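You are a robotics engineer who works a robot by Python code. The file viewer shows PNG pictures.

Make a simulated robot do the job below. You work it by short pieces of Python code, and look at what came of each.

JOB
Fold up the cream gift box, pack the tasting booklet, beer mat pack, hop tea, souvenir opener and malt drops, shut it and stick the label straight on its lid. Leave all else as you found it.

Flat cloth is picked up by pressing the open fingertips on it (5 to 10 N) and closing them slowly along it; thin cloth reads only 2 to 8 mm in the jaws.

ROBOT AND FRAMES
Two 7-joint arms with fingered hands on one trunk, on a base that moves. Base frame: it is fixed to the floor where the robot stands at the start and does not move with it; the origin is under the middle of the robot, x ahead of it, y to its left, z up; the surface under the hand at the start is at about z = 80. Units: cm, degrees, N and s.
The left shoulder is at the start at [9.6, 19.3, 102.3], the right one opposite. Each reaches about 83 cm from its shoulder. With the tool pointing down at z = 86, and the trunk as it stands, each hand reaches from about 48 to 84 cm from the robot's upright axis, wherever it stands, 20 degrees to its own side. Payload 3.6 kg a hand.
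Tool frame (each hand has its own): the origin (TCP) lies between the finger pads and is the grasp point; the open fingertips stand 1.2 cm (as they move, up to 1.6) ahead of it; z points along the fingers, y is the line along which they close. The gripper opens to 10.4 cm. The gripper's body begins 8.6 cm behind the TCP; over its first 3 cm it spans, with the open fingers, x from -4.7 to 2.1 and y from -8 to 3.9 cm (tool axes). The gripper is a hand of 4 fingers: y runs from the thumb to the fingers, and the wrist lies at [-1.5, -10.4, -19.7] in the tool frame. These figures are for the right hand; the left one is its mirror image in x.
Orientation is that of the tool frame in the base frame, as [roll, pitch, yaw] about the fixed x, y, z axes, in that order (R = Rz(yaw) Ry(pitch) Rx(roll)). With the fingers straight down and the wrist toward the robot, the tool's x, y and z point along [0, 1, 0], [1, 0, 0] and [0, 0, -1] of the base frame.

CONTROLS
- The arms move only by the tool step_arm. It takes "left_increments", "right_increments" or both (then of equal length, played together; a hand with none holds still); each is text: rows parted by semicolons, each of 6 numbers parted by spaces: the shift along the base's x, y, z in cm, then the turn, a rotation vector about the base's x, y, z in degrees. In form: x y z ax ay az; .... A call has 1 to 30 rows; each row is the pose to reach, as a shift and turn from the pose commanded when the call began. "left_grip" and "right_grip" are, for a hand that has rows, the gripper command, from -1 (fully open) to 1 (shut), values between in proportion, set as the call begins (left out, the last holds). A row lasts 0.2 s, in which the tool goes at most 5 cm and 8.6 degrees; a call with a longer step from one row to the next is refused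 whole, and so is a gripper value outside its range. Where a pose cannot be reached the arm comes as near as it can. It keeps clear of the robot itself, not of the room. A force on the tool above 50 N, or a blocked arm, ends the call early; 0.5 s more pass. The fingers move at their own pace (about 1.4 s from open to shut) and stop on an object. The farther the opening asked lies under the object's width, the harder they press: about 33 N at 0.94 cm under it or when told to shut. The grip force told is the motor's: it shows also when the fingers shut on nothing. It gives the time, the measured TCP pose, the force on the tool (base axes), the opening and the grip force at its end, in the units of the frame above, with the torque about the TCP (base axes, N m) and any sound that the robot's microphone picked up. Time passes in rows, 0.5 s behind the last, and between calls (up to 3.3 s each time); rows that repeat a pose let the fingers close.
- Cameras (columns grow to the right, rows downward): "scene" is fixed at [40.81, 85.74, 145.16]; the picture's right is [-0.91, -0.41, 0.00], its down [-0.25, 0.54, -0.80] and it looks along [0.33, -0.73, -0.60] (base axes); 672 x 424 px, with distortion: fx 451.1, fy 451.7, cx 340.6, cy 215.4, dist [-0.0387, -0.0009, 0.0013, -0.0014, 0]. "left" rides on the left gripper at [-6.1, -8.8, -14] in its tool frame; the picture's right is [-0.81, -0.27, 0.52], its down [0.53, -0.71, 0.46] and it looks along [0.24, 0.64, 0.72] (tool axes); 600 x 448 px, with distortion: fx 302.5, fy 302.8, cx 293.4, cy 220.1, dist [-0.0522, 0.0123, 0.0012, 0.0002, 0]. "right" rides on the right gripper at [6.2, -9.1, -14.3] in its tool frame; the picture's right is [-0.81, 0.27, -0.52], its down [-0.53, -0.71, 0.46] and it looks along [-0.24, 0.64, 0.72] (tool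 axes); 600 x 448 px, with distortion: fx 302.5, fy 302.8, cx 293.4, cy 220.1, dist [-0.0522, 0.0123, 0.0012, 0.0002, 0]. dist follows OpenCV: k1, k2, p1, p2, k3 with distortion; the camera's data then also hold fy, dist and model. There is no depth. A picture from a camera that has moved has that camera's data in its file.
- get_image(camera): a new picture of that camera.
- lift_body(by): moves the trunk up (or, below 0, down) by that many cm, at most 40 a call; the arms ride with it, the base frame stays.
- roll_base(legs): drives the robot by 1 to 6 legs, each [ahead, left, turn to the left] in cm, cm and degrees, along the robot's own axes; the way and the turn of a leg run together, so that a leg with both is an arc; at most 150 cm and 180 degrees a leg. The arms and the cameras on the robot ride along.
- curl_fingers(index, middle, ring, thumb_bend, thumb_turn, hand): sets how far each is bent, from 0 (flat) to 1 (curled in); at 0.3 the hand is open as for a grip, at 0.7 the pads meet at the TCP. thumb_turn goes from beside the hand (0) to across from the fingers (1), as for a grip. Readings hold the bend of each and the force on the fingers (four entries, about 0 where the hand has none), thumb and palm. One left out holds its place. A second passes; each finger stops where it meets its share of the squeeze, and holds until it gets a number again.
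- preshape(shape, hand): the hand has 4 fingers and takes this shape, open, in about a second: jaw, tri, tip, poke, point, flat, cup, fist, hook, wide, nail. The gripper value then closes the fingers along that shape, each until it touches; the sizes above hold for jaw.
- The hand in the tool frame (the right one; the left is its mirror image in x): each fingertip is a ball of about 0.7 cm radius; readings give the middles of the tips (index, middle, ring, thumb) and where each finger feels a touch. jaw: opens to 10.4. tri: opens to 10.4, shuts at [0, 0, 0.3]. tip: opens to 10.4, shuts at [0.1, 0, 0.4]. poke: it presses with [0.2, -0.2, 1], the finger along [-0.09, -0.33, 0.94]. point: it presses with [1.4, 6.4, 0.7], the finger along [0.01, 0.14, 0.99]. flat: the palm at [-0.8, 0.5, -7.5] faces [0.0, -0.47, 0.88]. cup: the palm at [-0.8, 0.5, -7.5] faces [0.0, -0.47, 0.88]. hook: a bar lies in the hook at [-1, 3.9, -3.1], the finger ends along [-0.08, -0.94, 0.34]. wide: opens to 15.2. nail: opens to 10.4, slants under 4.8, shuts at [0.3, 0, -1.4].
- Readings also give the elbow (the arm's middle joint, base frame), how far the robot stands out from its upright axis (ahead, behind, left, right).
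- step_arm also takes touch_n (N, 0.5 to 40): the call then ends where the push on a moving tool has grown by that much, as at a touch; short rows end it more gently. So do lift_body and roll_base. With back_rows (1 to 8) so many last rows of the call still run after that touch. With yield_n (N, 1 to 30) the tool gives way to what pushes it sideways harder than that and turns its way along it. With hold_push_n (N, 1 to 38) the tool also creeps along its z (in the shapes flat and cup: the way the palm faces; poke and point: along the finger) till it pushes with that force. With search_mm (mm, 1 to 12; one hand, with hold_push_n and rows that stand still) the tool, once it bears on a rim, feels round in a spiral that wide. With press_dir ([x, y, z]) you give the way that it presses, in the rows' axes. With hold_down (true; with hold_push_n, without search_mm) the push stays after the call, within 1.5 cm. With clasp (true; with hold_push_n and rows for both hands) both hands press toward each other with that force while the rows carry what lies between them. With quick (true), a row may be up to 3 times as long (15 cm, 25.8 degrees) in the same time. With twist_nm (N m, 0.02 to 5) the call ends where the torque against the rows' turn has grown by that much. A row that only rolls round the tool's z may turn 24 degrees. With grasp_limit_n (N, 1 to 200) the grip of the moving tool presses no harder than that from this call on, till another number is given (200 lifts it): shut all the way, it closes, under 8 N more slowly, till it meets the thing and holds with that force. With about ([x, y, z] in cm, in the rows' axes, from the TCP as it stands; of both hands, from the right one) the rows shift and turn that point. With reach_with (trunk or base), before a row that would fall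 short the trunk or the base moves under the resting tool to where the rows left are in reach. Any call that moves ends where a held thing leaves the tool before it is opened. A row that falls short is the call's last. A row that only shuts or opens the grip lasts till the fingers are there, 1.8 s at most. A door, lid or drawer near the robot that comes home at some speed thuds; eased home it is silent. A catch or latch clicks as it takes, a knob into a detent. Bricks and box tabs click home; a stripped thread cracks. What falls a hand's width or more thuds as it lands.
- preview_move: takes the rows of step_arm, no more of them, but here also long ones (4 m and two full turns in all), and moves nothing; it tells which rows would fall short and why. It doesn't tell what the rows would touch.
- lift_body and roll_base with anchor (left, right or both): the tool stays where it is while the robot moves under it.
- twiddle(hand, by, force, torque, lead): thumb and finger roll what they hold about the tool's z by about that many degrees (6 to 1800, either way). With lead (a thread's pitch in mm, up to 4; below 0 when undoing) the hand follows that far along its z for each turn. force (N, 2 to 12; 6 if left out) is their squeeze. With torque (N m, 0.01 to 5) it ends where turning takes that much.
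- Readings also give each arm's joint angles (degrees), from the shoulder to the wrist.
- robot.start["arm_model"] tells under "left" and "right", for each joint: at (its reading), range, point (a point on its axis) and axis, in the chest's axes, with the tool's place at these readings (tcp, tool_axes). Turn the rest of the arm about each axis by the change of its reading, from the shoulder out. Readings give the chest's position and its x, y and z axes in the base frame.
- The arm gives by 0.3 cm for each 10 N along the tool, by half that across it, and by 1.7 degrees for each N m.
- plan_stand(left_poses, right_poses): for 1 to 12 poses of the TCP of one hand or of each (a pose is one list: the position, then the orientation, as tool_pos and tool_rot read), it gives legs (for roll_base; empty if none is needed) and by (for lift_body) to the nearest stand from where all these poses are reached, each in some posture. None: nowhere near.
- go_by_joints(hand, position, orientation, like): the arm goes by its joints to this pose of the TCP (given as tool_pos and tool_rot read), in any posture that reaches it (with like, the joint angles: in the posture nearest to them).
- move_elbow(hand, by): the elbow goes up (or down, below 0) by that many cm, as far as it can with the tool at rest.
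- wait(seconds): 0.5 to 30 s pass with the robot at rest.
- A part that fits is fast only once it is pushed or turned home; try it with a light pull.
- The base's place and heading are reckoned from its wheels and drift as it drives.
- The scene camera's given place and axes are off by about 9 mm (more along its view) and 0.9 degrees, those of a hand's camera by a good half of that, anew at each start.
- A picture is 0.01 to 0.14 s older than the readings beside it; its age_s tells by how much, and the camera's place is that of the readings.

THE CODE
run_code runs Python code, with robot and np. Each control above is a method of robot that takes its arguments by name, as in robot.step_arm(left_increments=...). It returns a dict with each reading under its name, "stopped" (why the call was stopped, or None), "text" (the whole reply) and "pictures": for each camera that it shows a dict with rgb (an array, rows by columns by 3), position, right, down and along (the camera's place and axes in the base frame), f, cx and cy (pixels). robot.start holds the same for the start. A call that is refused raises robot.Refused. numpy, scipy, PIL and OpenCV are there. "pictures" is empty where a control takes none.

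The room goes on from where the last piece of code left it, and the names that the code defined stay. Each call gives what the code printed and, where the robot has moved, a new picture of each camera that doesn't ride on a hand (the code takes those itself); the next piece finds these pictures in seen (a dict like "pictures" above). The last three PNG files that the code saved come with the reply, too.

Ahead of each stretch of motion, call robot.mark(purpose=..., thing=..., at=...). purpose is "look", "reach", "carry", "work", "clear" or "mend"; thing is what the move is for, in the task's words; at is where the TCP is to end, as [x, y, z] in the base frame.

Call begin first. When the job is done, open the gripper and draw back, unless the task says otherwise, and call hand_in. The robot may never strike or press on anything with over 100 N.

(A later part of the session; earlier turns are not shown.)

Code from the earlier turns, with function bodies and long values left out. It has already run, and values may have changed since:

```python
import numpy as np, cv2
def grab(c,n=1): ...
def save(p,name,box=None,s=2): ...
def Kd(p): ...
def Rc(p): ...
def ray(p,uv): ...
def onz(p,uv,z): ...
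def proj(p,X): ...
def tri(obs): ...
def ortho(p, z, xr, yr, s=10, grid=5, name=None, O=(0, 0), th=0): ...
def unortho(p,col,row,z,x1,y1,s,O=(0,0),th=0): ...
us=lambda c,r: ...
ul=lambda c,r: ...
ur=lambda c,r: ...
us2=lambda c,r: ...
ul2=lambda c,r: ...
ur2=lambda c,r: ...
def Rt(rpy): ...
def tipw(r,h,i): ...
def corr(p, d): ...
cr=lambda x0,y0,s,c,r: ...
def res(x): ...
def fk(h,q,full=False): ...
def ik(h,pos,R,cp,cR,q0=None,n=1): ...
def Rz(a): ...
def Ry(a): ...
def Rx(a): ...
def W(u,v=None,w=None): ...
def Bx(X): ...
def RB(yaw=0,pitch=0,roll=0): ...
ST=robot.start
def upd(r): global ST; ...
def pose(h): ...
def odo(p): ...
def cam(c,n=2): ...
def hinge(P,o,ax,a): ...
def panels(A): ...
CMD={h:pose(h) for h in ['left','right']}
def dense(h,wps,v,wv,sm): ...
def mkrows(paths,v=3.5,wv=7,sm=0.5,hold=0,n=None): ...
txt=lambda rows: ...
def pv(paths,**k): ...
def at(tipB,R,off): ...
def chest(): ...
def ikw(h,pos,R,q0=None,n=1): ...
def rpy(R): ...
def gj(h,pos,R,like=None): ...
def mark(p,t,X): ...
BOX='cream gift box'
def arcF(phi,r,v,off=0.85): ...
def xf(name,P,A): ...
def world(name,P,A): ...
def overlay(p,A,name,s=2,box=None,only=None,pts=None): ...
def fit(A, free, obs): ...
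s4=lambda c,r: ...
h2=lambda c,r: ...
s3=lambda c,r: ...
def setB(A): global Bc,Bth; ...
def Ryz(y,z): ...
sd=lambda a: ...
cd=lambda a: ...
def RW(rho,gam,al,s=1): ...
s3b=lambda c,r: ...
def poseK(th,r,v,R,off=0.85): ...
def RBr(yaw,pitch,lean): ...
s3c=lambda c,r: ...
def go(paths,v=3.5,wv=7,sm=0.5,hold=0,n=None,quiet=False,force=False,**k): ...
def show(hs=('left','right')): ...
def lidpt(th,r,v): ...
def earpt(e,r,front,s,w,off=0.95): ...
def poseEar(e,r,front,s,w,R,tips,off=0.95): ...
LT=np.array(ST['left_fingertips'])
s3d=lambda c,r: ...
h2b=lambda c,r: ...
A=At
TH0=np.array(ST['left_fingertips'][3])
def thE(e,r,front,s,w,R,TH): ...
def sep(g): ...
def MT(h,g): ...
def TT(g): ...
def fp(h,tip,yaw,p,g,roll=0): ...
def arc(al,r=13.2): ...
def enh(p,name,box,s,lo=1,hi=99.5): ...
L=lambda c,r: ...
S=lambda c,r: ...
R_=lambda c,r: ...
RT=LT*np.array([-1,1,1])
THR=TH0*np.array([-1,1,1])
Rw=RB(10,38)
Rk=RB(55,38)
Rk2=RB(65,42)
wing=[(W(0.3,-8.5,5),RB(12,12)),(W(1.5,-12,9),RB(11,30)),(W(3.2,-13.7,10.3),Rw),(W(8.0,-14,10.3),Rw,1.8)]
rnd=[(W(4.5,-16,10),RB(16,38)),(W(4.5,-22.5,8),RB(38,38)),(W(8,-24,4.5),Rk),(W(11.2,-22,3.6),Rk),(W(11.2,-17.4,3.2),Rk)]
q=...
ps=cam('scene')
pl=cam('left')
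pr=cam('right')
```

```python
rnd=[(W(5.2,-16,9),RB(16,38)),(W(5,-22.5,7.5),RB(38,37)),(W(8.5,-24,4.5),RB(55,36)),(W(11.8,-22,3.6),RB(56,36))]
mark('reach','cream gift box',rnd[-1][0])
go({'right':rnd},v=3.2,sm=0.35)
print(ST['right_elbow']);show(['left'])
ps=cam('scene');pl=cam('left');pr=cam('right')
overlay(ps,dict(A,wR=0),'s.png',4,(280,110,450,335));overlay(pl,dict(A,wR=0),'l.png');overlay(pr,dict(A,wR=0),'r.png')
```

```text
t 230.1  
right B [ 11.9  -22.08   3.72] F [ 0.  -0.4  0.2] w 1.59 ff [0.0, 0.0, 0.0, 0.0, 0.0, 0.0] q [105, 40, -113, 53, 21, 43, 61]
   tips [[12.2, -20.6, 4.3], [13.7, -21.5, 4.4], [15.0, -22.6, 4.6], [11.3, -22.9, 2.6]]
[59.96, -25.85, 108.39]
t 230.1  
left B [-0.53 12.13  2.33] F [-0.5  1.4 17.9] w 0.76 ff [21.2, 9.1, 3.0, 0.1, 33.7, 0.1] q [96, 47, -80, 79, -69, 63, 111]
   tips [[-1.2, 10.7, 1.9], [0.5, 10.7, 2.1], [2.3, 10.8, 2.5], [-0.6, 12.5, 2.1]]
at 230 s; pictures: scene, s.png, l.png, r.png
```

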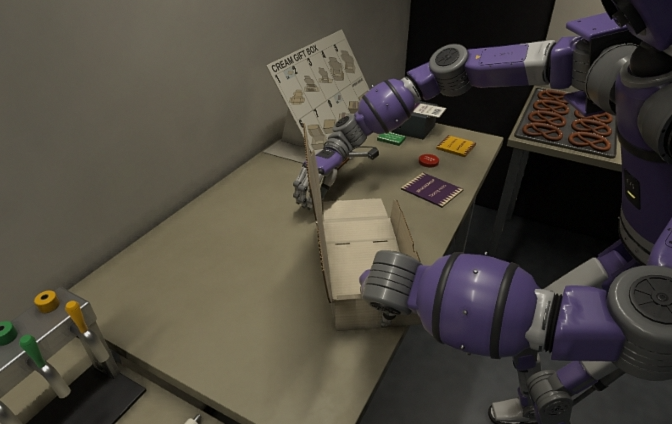

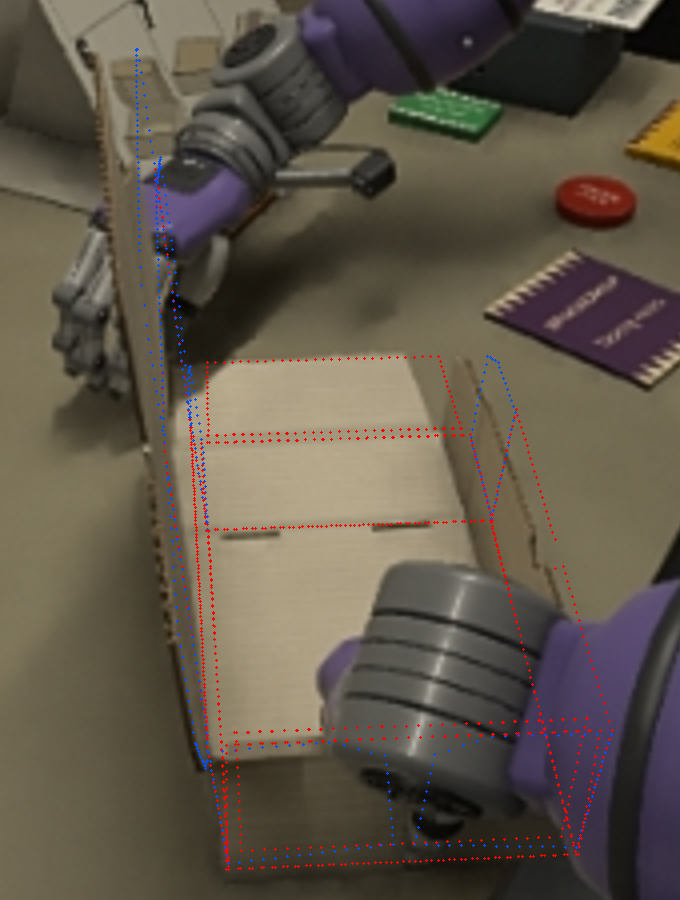

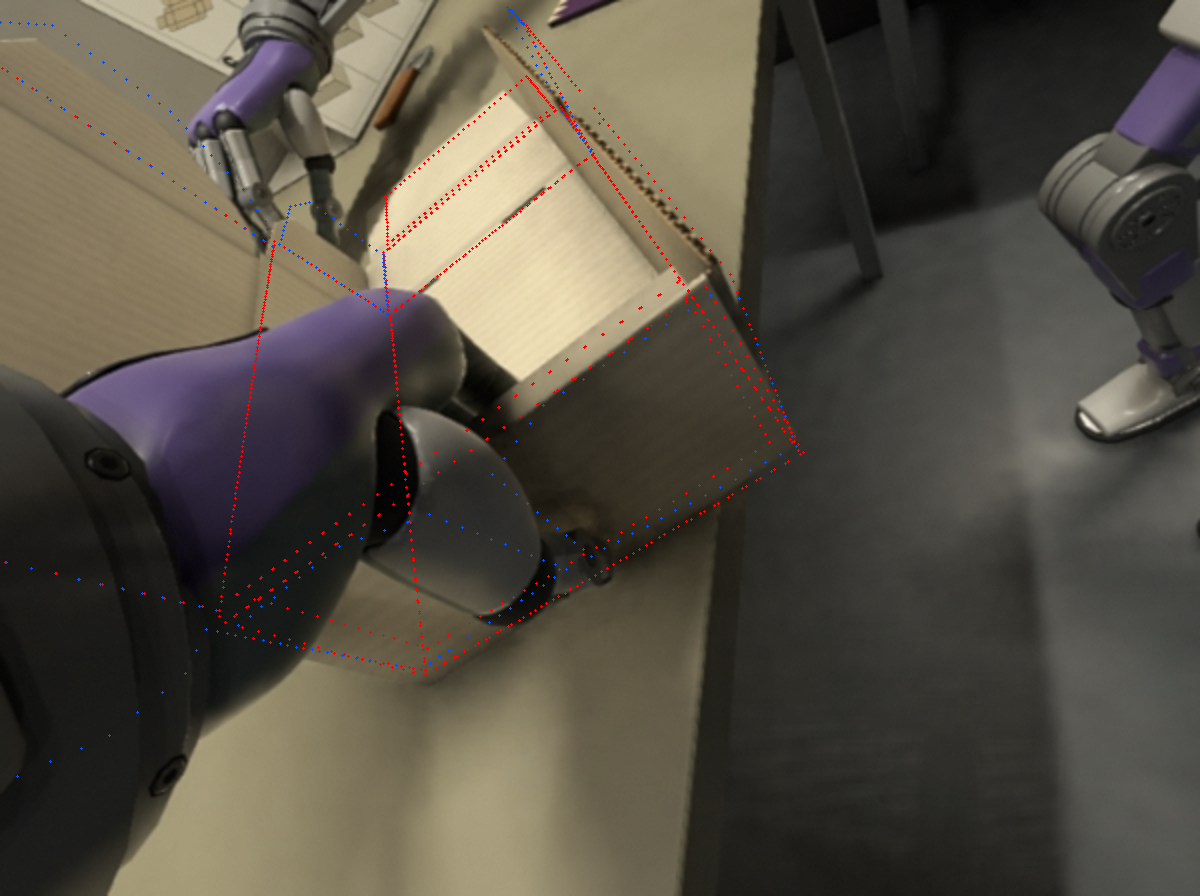

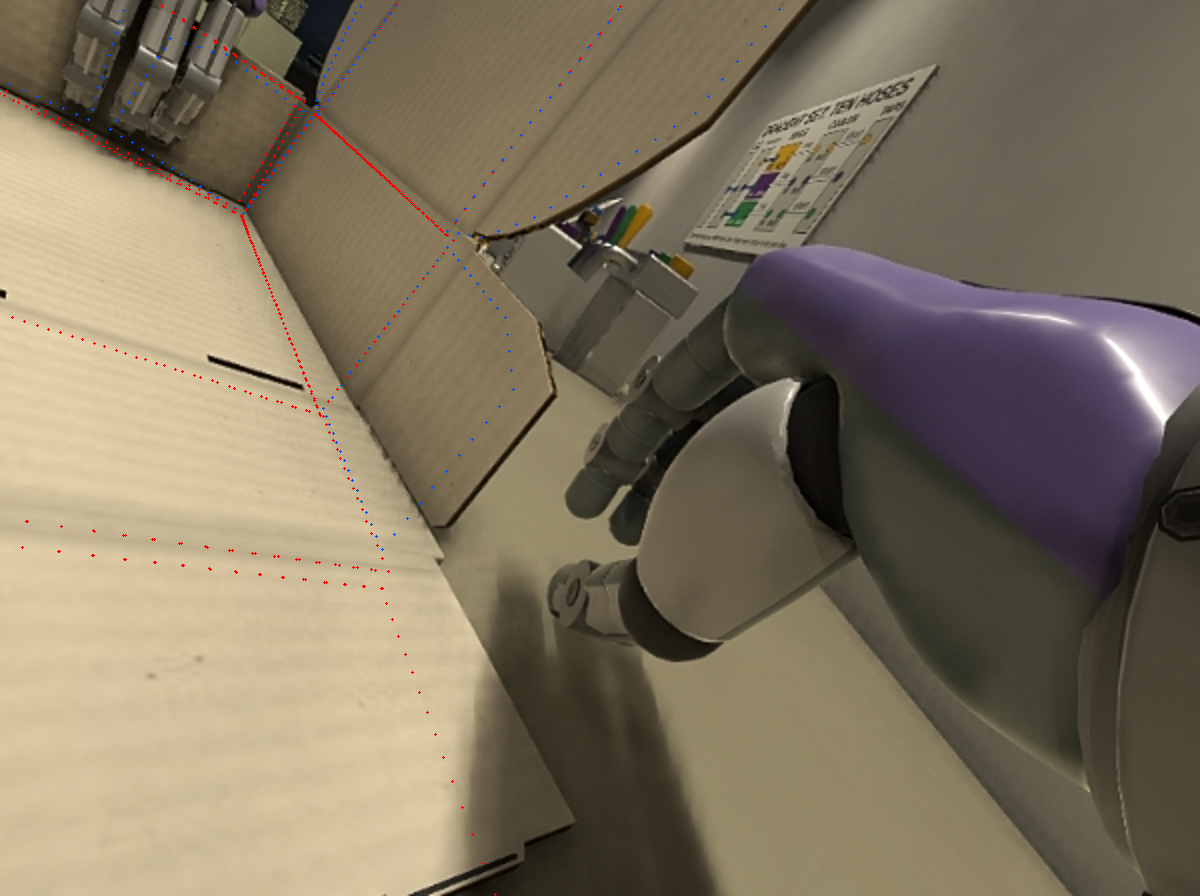

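```python
s4=lambda c,r:cr(280,110,4,c,r)
obs=[(pr,'bR',(7.35,-28.35),h2(575,826)),(pr,'sR',(8.05,-20),h2(441,560)),(pr,'base',(4.2,-11.48),h2(255,372)),(pr,'eKR',(8.15,-19.33),h2(447,527)),(pr,'eKR',(14,-19.33),h2(556,395)),(pr,'lid',(15.8,-11.1),h2(474,237)),(pr,'base',(7.95,11.3),h2(245,207)),(pr,'wR',(22.6,-17.95),h2(708,128)),
(ps,'base',(4.2,-11.48),s4(251,536)),(ps,'base',(-4.2,-11.48),s4(402,525)),(ps,'bR',(-7.35,-28.35),s4(407,356)),(ps,'base',(8.05,12.05),s4(228,880)),(ps,'eFR',(-14.1,-19.33),s4(460,358)),(ps,'tuck',(38.3,-9.3),s4(100,58)),
(pl,'bR',(-7.35,-28.35),h2(505,92)),(pl,'base',(-4.2,-11.48),h2(524,205)),(pl,'eFR',(-14.1,-19.33),h2(485,28)),(pl,'base',(-8.05,12.05),h2(793,455))]
A=fit(dict(A,wR=0),['x','y','yaw','K','F','lid','wR'],obs);setB(A);show()
```

```text
{'x': 62.48, 'y': 22.4, 'yaw': 29.71, 'K': 83.4, 'F': 81.23, 'lid': 0.65, 'wR': 7.97} res [-2.1  0.3 -0.5  1.1  0.9  5.  -7.1  7.7 -1.9  1.9 -1.2  5.7 -0.1  5.2
 -5.3  0.9 -0.8  1.1 -1.2  1.1 -2.4  0.1 -1.2  0.9 -0.5 -0.6 -0.   0.4
 -2.5  3.2 -1.5  5.2  2.2  5.1  1.  -1.1]
t 230.1  
left B [-0.74 11.94  2.33] F [-0.5  1.4 17.9] w 0.76 ff [21.2, 9.1, 3.0, 0.1, 33.7, 0.1] q [96, 47, -80, 79, -69, 63, 111]
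   tips [[-1.5, 10.5, 1.9], [0.2, 10.4, 2.1], [2.0, 10.5, 2.5], [-0.8, 12.3, 2.1]]
right B [  9.63 -22.94   3.72] F [-0.  -0.4  0.2] w 1.59 ff [0.0, 0.0, 0.0, 0.0, 0.0, 0.0] q [105, 40, -113, 53, 21, 43, 61]
   tips [[10.0, -21.4, 4.3], [11.5, -22.5, 4.4], [12.7, -23.6, 4.6], [9.0, -23.7, 2.6]]
at 230 s; pictures: none, as the robot has not moved
```

```python
Rk=RB(54,37);Rk2=RB(64,42)
wp=[(W(11,-21,3.3),Rk,2.5),(W(10.9,-17.4,3.0),Rk,2.5),(W(9,-17.2,3.0),Rk)]+[poseEar(e,5.4,False,-1,3.0,R_,RT)[0] for e,R_ in [(30,Rk),(52,Rk),(75,RB(58,40)),(100,Rk2)]]
print([Bx(p[0]).round(1).tolist() for p in wp])
mark('work',BOX,wp[-1][0])
go({'right':wp},v=1.5,sm=0.35);show(['left'])
ps=cam('scene');pl=cam('left');pr=cam('right');A['eKR']=100
overlay(ps,A,'s.png',4,(280,110,450,335));overlay(pl,A,'l.png');overlay(pr,A,'r.png')
```

```text
[[11.0, -21.0, 3.3], [10.9, -17.4, 3.0], [9.0, -17.2, 3.0], [5.7, -18.4, 3.0], [3.9, -17.4, 3.0], [2.8, -15.6, 3.0], [2.4, -13.3, 3.0]]
t 233.0  
right B [  2.58 -13.49   3.01] F [-0.1 -1.4  0.2] w 1.5 ff [0.2, 1.2, 0.0, 0.0, 0.1, 0.1] q [100, 43, -109, 71, 22, 40, 50]
   tips [[2.6, -12.0, 3.7], [4.3, -12.8, 3.6], [5.7, -13.7, 4.0], [2.2, -14.2, 1.8]]
t 233.0  
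left B [-0.74 11.94  2.32] F [-1.1  0.9 18.2] w 0.76 ff [21.1, 9.3, 3.2, 0.0, 33.8, 0.1] q [96, 47, -80, 79, -69, 63, 111]
   tips [[-1.5, 10.5, 1.9], [0.2, 10.4, 2.1], [2.0, 10.5, 2.4], [-0.8, 12.3, 2.1]]
at 233 s; pictures: scene, s.png, l.png, r.png
```

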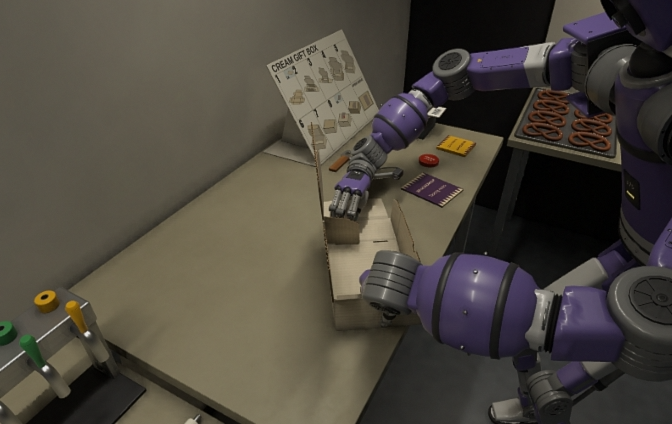

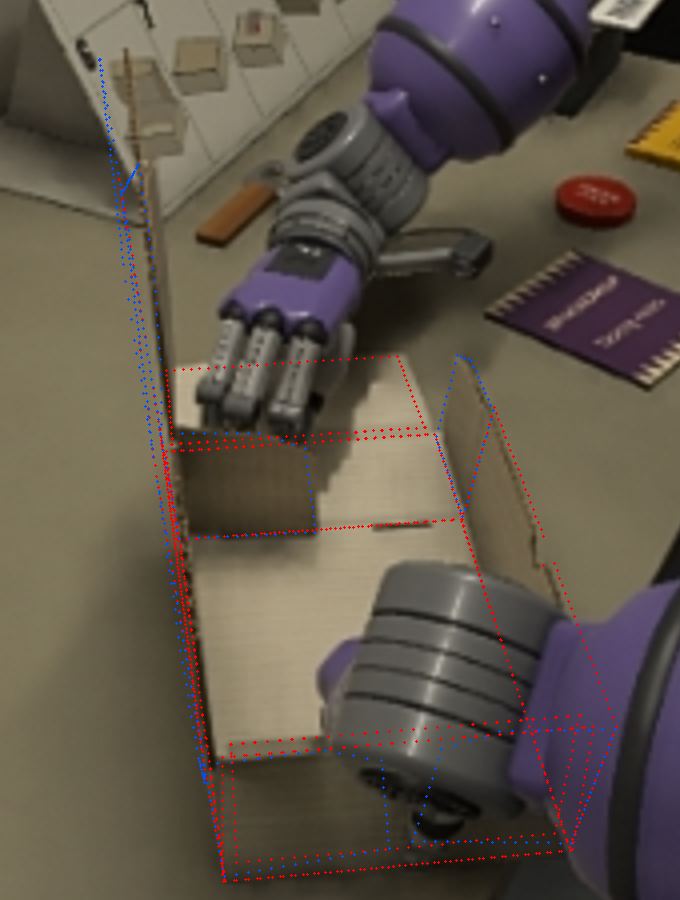

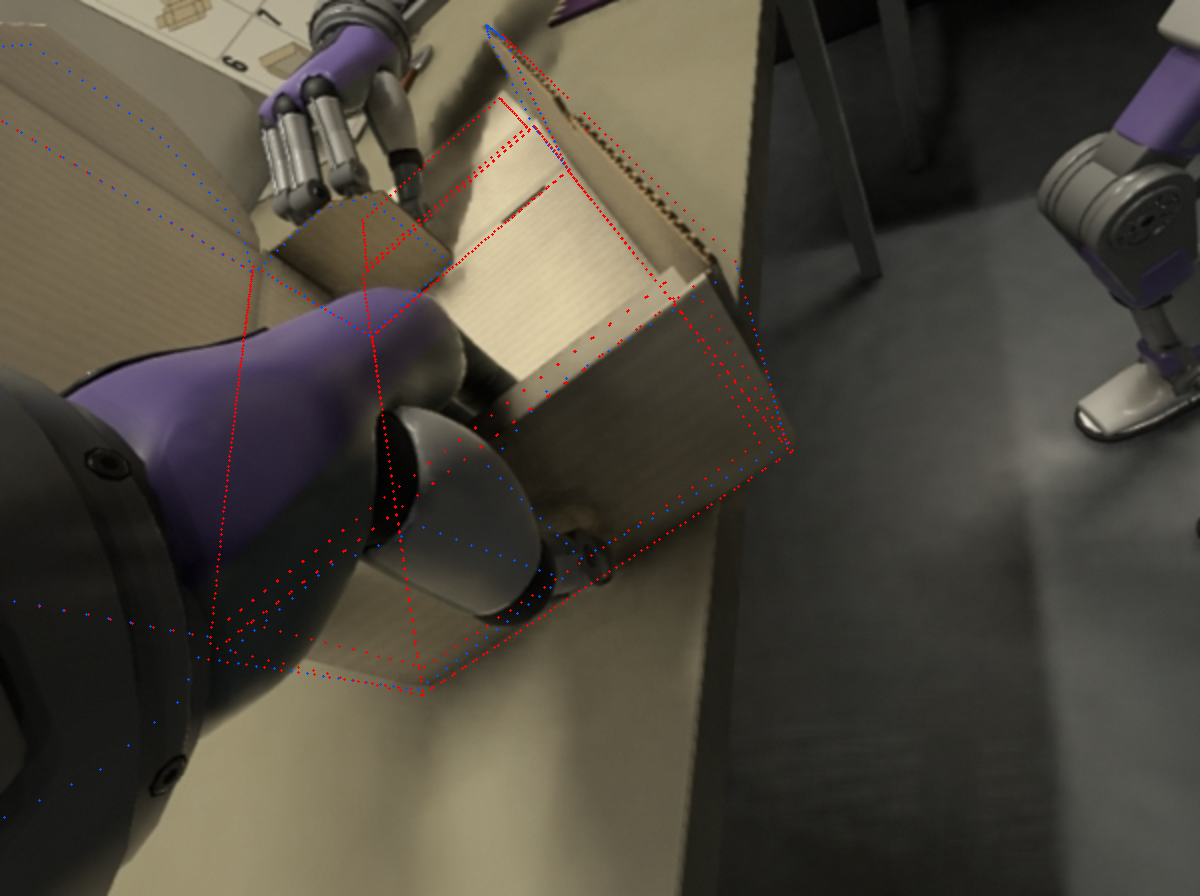

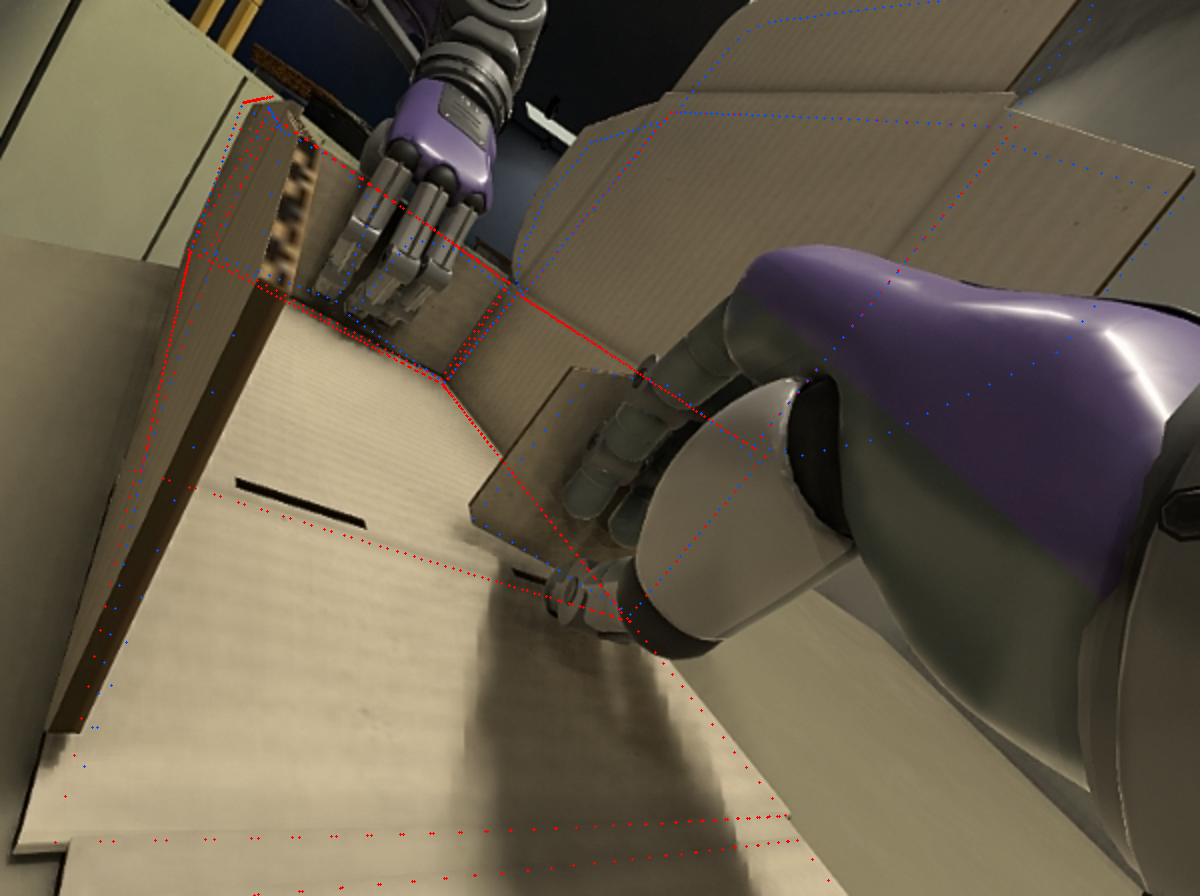

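```python
Rk3=RB(80,36)
wp=[poseEar(e,r_,False,-1,3.0,R_,RT)[0] for e,r_,R_ in [(119,5.2,RB(72,39)),(138,5.2,Rk3)]]
print([Bx(p[0]).round(1).tolist() for p in wp])
mark('work',BOX,wp[-1][0])
go({'right':wp},v=1.4,hold=3,quiet=True)
pl1=cam('left')
def thp(t,y,p): R=RB(y,p);return (at(t,R,THR),R)
wp=[(W(1.2,-13,3.6),Rk3),(W(1.2,-18,5),RB(72,41)),thp((-3.5,-25,2.6),58,46),thp((-9,-24.5,2.1),46,48),thp((-10.9,-21.5,1.7),42,48),thp((-10.6,-17.8,1.55),42,48)]
mark('reach',BOX,wp[-1][0])
go({'right':wp[:1]},v=2.4,quiet=True) if False else None
print([Bx(p[0]).round(1).tolist() for p in wp])
overlay(pl1,dict(A,eKR=138),'l.png')
```

```text
[[-0.1, -10.3, 3.0], [0.8, -9.2, 3.0]]
[[1.2, -13.0, 3.6], [1.2, -18.0, 5.0], [-1.4, -21.6, 6.9], [-6.4, -21.7, 6.5], [-8.1, -18.9, 6.1], [-7.8, -15.2, 6.0]]
at 235 s; pictures: scene, l.png
```

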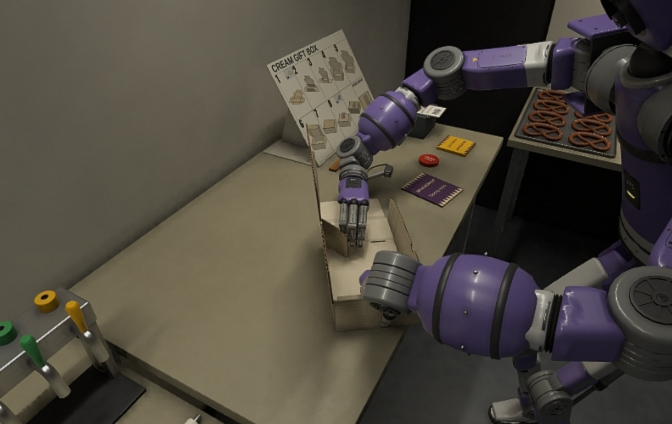

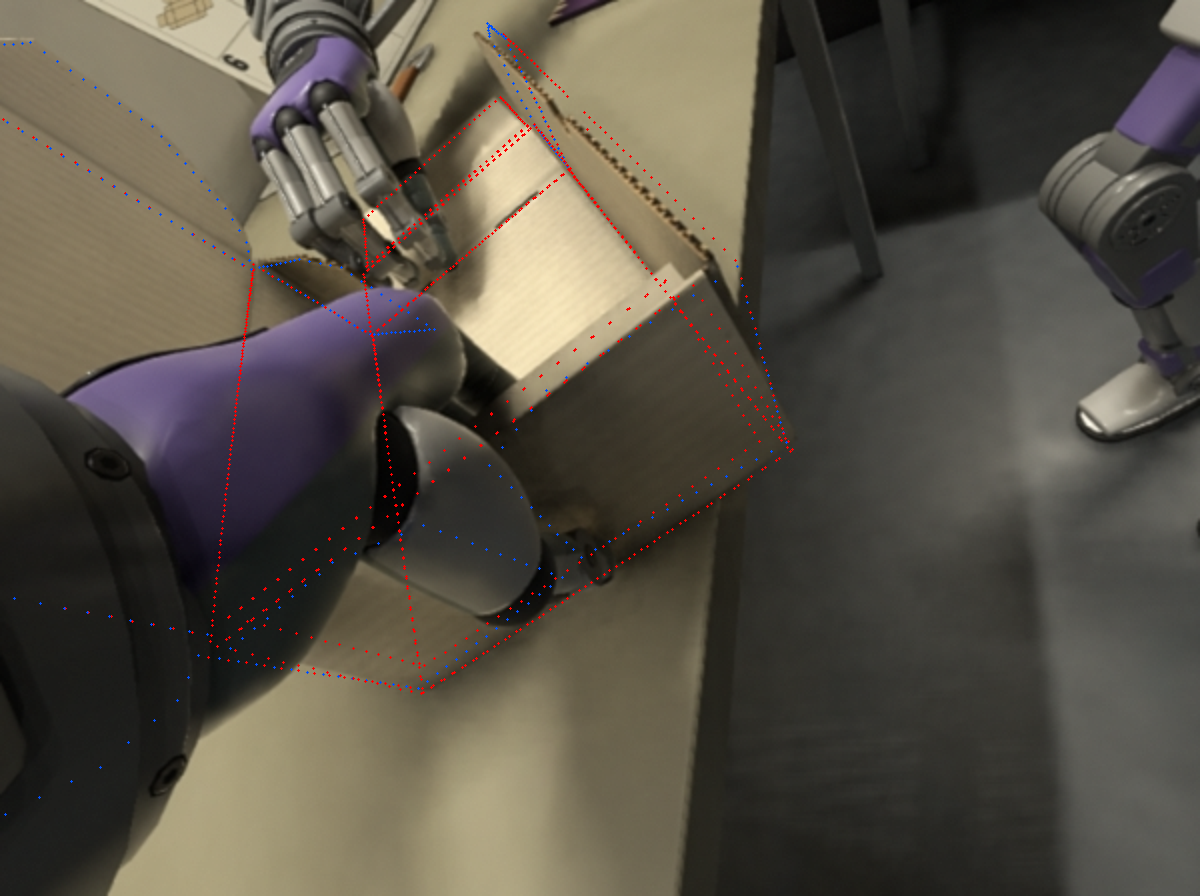

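```python
wp=[(W(0.8,-12.5,4.5),Rk3),(W(0.6,-18,6.5),RB(72,41)),thp((-3.5,-25,2.8),58,46),thp((-9,-24.5,2.2),46,48),thp((-10.9,-21.5,1.8),42,48),thp((-10.6,-17.8,1.6),42,48)]
mark('reach',BOX,wp[-1][0])
go({'right':wp},v=2.8,sm=0.35,right_grip=-1);print(ST['right_elbow'])
ps=cam('scene');pl=cam('left');pr=cam('right');A['eKR']=92
overlay(ps,A,'s.png',4,(280,110,450,335));overlay(pl,A,'l.png');overlay(pr,A,'r.png')
```

```text
t 238.0  
right B [ -7.62 -15.3    6.02] F [-0.1 -0.3 -0.3] w 9.57 ff [0.0, 0.0, 0.1, 0.1, 0.0, 0.0] q [71, 66, -82, 114, 77, 21, -20]
   tips [[-4.9, -12.1, 10.2], [-3.8, -13.3, 10.2], [-2.8, -14.8, 10.4], [-10.5, -18.0, 1.5]]
[51.17, -40.29, 104.67]
at 238 s; pictures: scene, s.png, l.png, r.png
```

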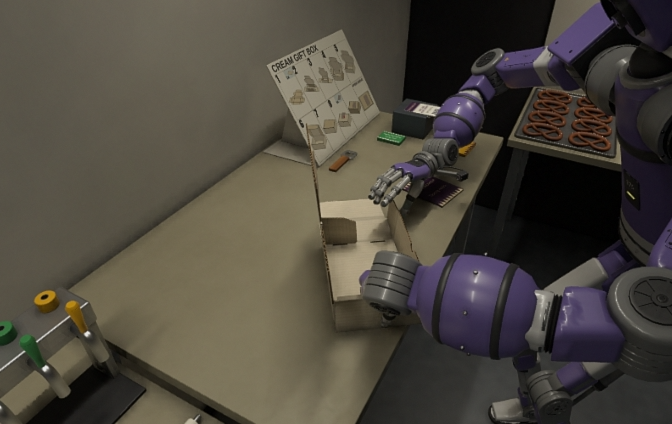

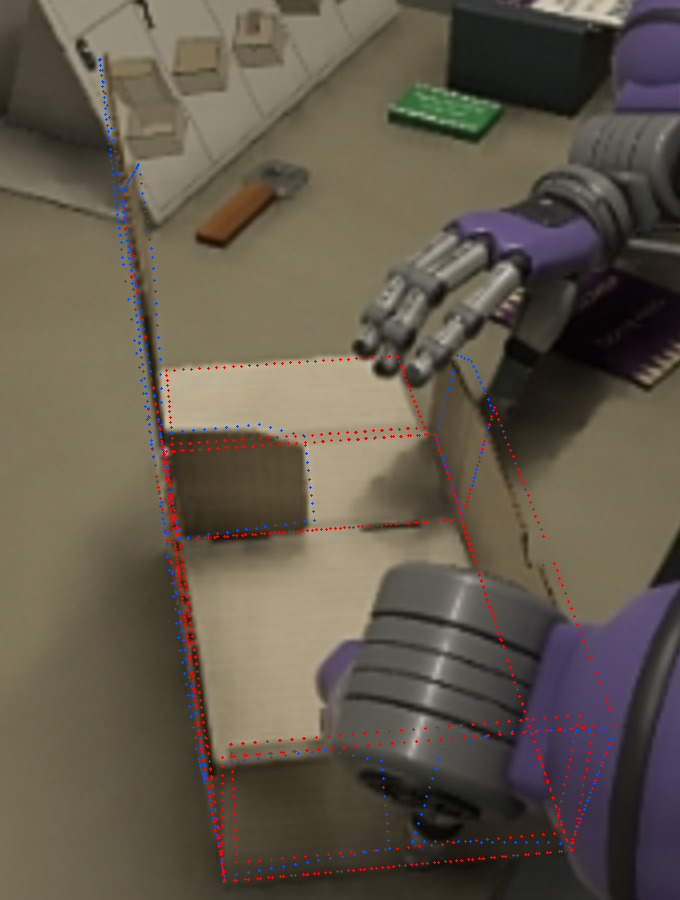

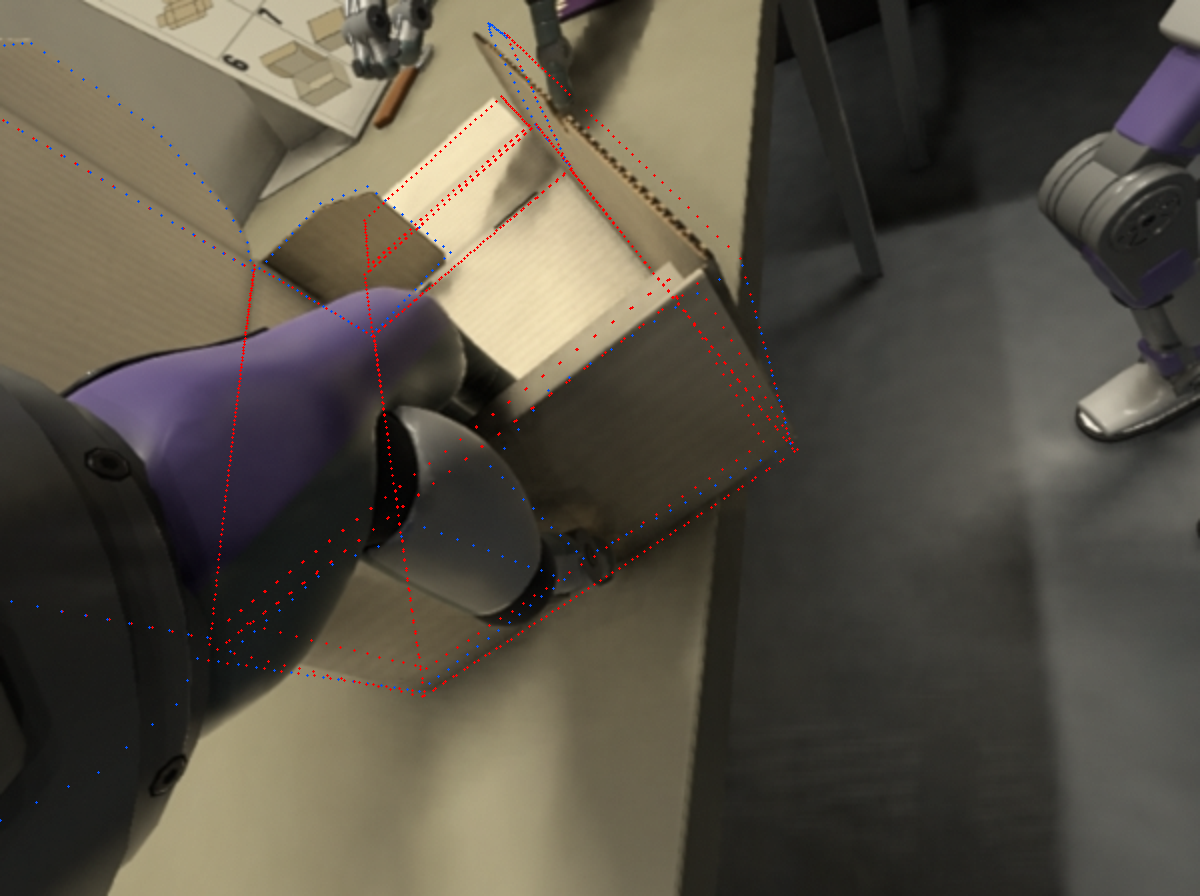

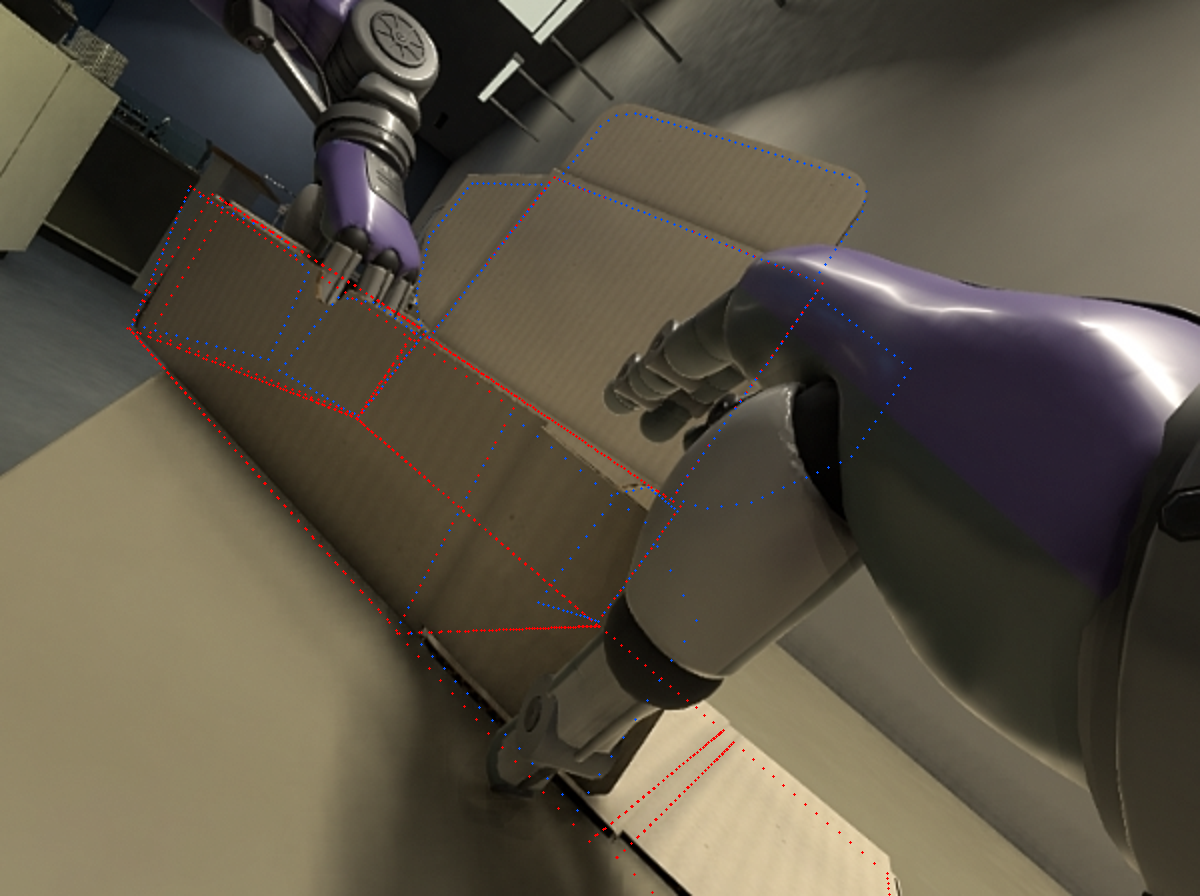

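```python
A['yaw']+=0.5;A['x'],A['y']=W(0.15,0,0)[:2];A['F']=85;setB(A)
wp=[thE(e,r_,True,-1,w,RB(y,48),THR) for e,r_,w,y in [(-3,6,1.55,42),(15,6,1.55,44),(35,6,1.6,48),(58,6,1.7,52),(80,5.9,1.7,58),(100,5.9,1.7,65)]]
mark('work',BOX,wp[-1][0])
go({'right':wp},v=1.3);print(ST['right_elbow'])
ps=cam('scene');pl=cam('left');pr=cam('right');A['eFR']=100
overlay(ps,A,'s.png',4,(280,110,450,335));overlay(pl,A,'l.png');overlay(pr,A,'r.png')
```

```text
t 241.0  
right B [-0.12 -8.27  6.19] F [-1.3 -1.2  0.5] w 9.35 ff [0.0, 0.1, 0.0, 0.0, 0.7, 0.0] q [103, 43, -111, 82, 36, 37, 37]
   tips [[1.1, -4.2, 10.4], [2.6, -4.9, 10.3], [4.1, -5.9, 10.6], [-1.7, -11.4, 2.0]]
[59.35, -27.41, 107.63]
at 241 s; pictures: scene, s.png, l.png, r.png
```

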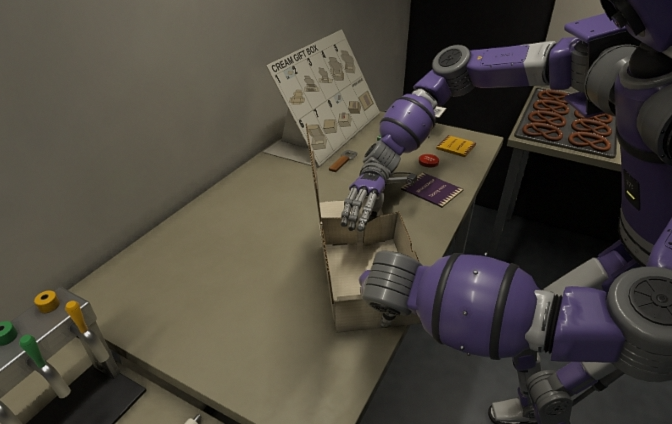

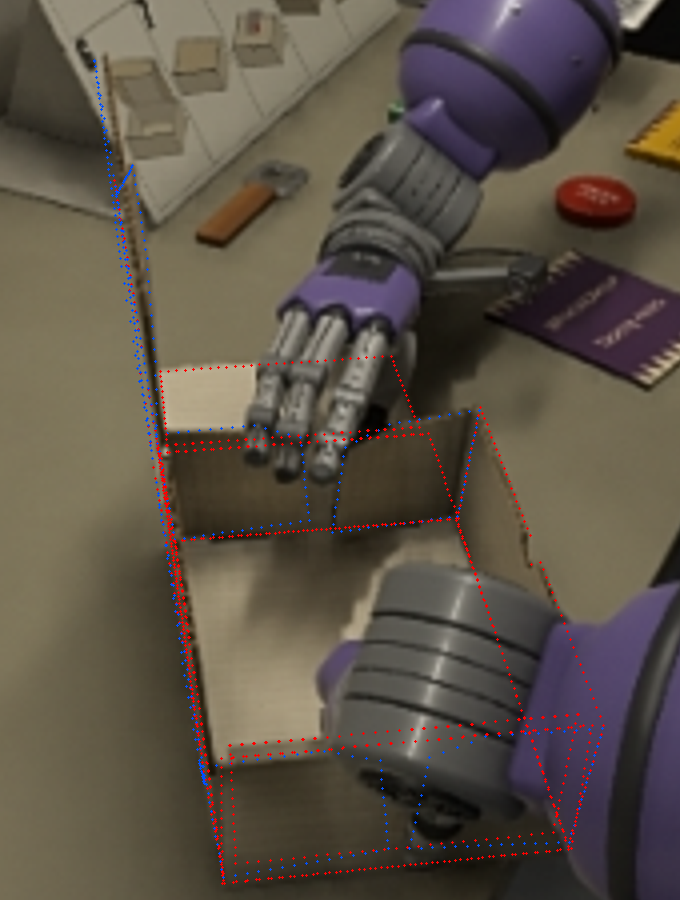

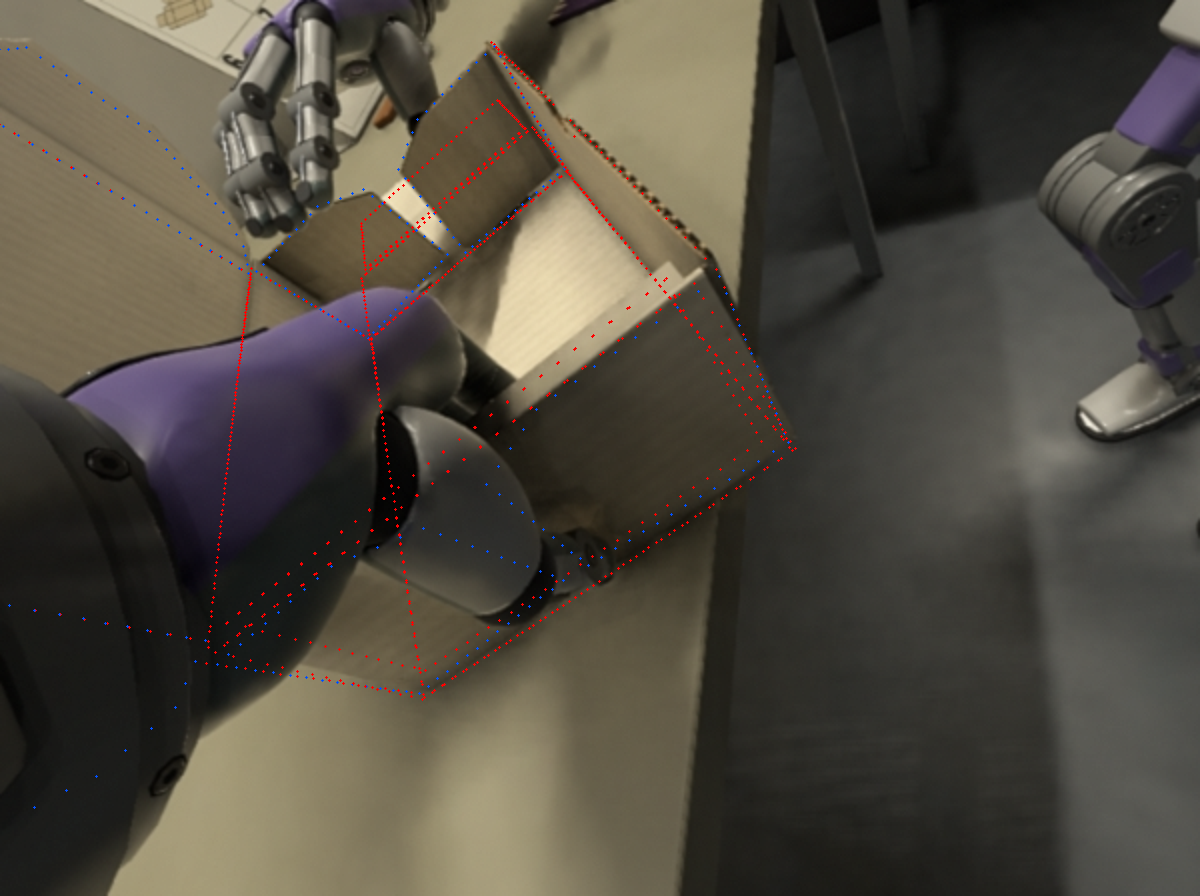

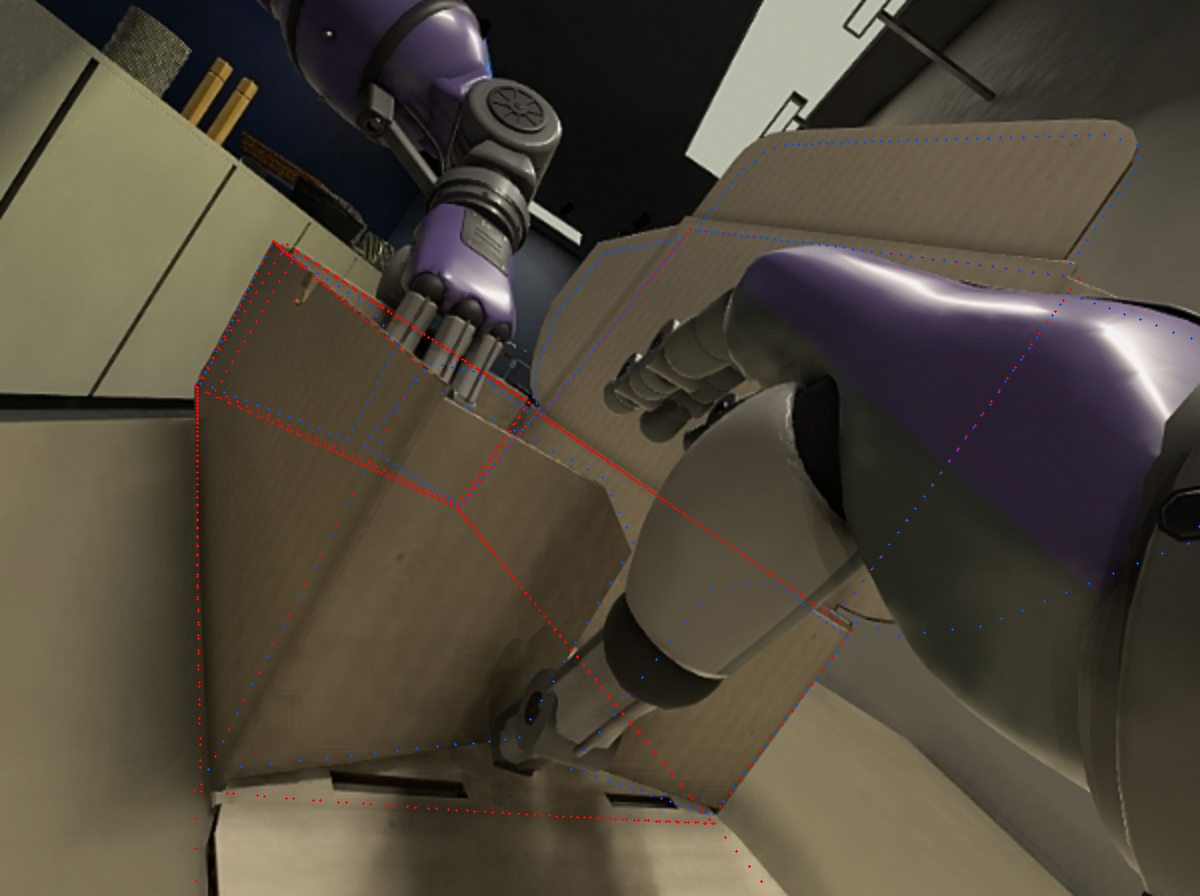

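```python
wp=[thE(e,5.8,True,-1,1.7,RB(y,48),THR) for e,y in [(120,72),(137,77)]]
mark('work',BOX,wp[-1][0])
go({'right':wp},v=1.2,hold=3,quiet=True)
g=-0.37
Rk=RB(77,48)
out=[thE(e,5.8,True,-1,1.9,Rk,THR) for e in [116,94]]+[thp((-2,-18,2.8),75,48),thp((-3,-27,2.8),68,50),fp('right',(-1.5,-31.5,8.6),62,52,g)]
q=None
for p in out: q=ikw('right',p[0],p[1],q)
pv({'right':out})
for p_,R_ in [(W(-0.74,12.8,2.5),RB(-93,33)),(W(-0.74,11.9,2.0),RB(-93,-14))]: ikw('left',p_,R_)
print(rpy(pose('left')[1]),rpy(RB(-93.5,0)))
```

```text
right q [ 77.  37. -64.  74. -28.  49.  80.] err 0.0 margin 60 elbowB [-31. -39.  19.] wristB [ -5. -28.  12.]
right q [ 77.  39. -64.  72. -27.  52.  79.] err 0.0 margin 62 elbowB [-31. -39.  19.] wristB [ -5. -30.  12.]
right q [ 77.  44. -63.  70. -23.  57.  77.] err 0.0 margin 58 elbowB [-32. -42.  21.] wristB [ -5. -36.  13.]
right q [ 74.  52. -60.  67. -16.  62.  72.] err 0.0 margin 53 elbowB [-36. -45.  22.] wristB [ -8. -44.  12.]
right q [ 70.  56. -58.  53.  -9.  75.  65.] err 0.0 margin 40 elbowB [-38. -46.  22.] wristB [-13. -54.   9.]
{'right': 11} every row is in reach
right fingertips at the last pose, as now bent (base frame): [[75.6, -4.7, 89.7], [77.3, -4.5, 89.6], [79.0, -4.8, 89.9], [76.5, -11.9, 80.6]]
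left q [ 85.  46. -72.  59. -32.  72.  76.] err 0.0 margin 43 elbowB [-25.  37.  23.] wristB [ 2. 32. 13.]
left q [101.  42. -84.  82. -84.  67. 126.] err 0.0 margin 46 elbowB [-21.  35.  28.] wristB [ 1. 17. 24.]
[179.6, -0.5, 26.2] [180.0, 0.0, 26.71]
at 244 s; pictures: scene
```

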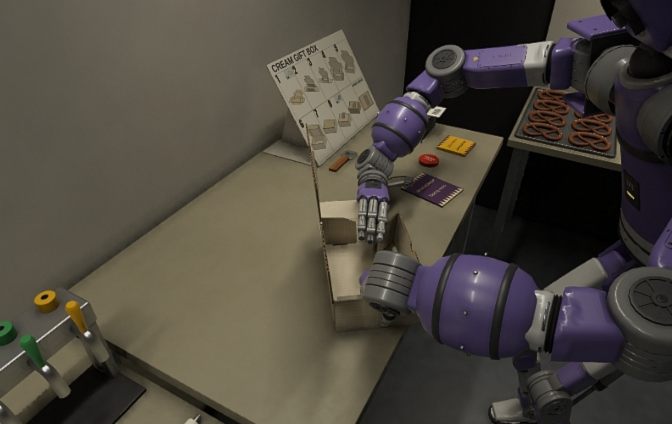

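```python
mark('reach',BOX,out[-1][0])
go({'right':out},v=2.8,sm=0.35,right_grip=g);print(ST['right_elbow']);show(['left'])
ps=cam('scene');pl=cam('left');pr=cam('right');A['eFR']=93
overlay(ps,A,'s.png',4,(280,110,450,335));overlay(pl,A,'l.png');overlay(pr,A,'r.png')
```

```text
t 247.0  
right B [ -3.69 -33.73   5.3 ] F [0.1 0.  0.5] w 7.14 ff [0.0, 0.1, 0.0, 0.0, 0.0, 0.1] q [99, 56, -119, 52, 31, 79, 47]
   tips [[-2.9, -30.9, 8.5], [-1.3, -31.6, 8.5], [-0.1, -32.6, 8.7], [-4.9, -35.9, 1.7]]
[56.64, -34.06, 107.45]
t 247.0  
left B [-0.74 11.93  2.39] F [-0.3  0.5 17.6] w 0.76 ff [21.5, 9.0, 2.5, 0.1, 33.7, 0.0] q [97, 47, -80, 79, -69, 63, 111]
   tips [[-1.5, 10.5, 2.0], [0.2, 10.5, 2.1], [2.0, 10.4, 2.5], [-0.9, 12.4, 2.3]]
at 247 s; pictures: scene, s.png, l.png, r.png
```

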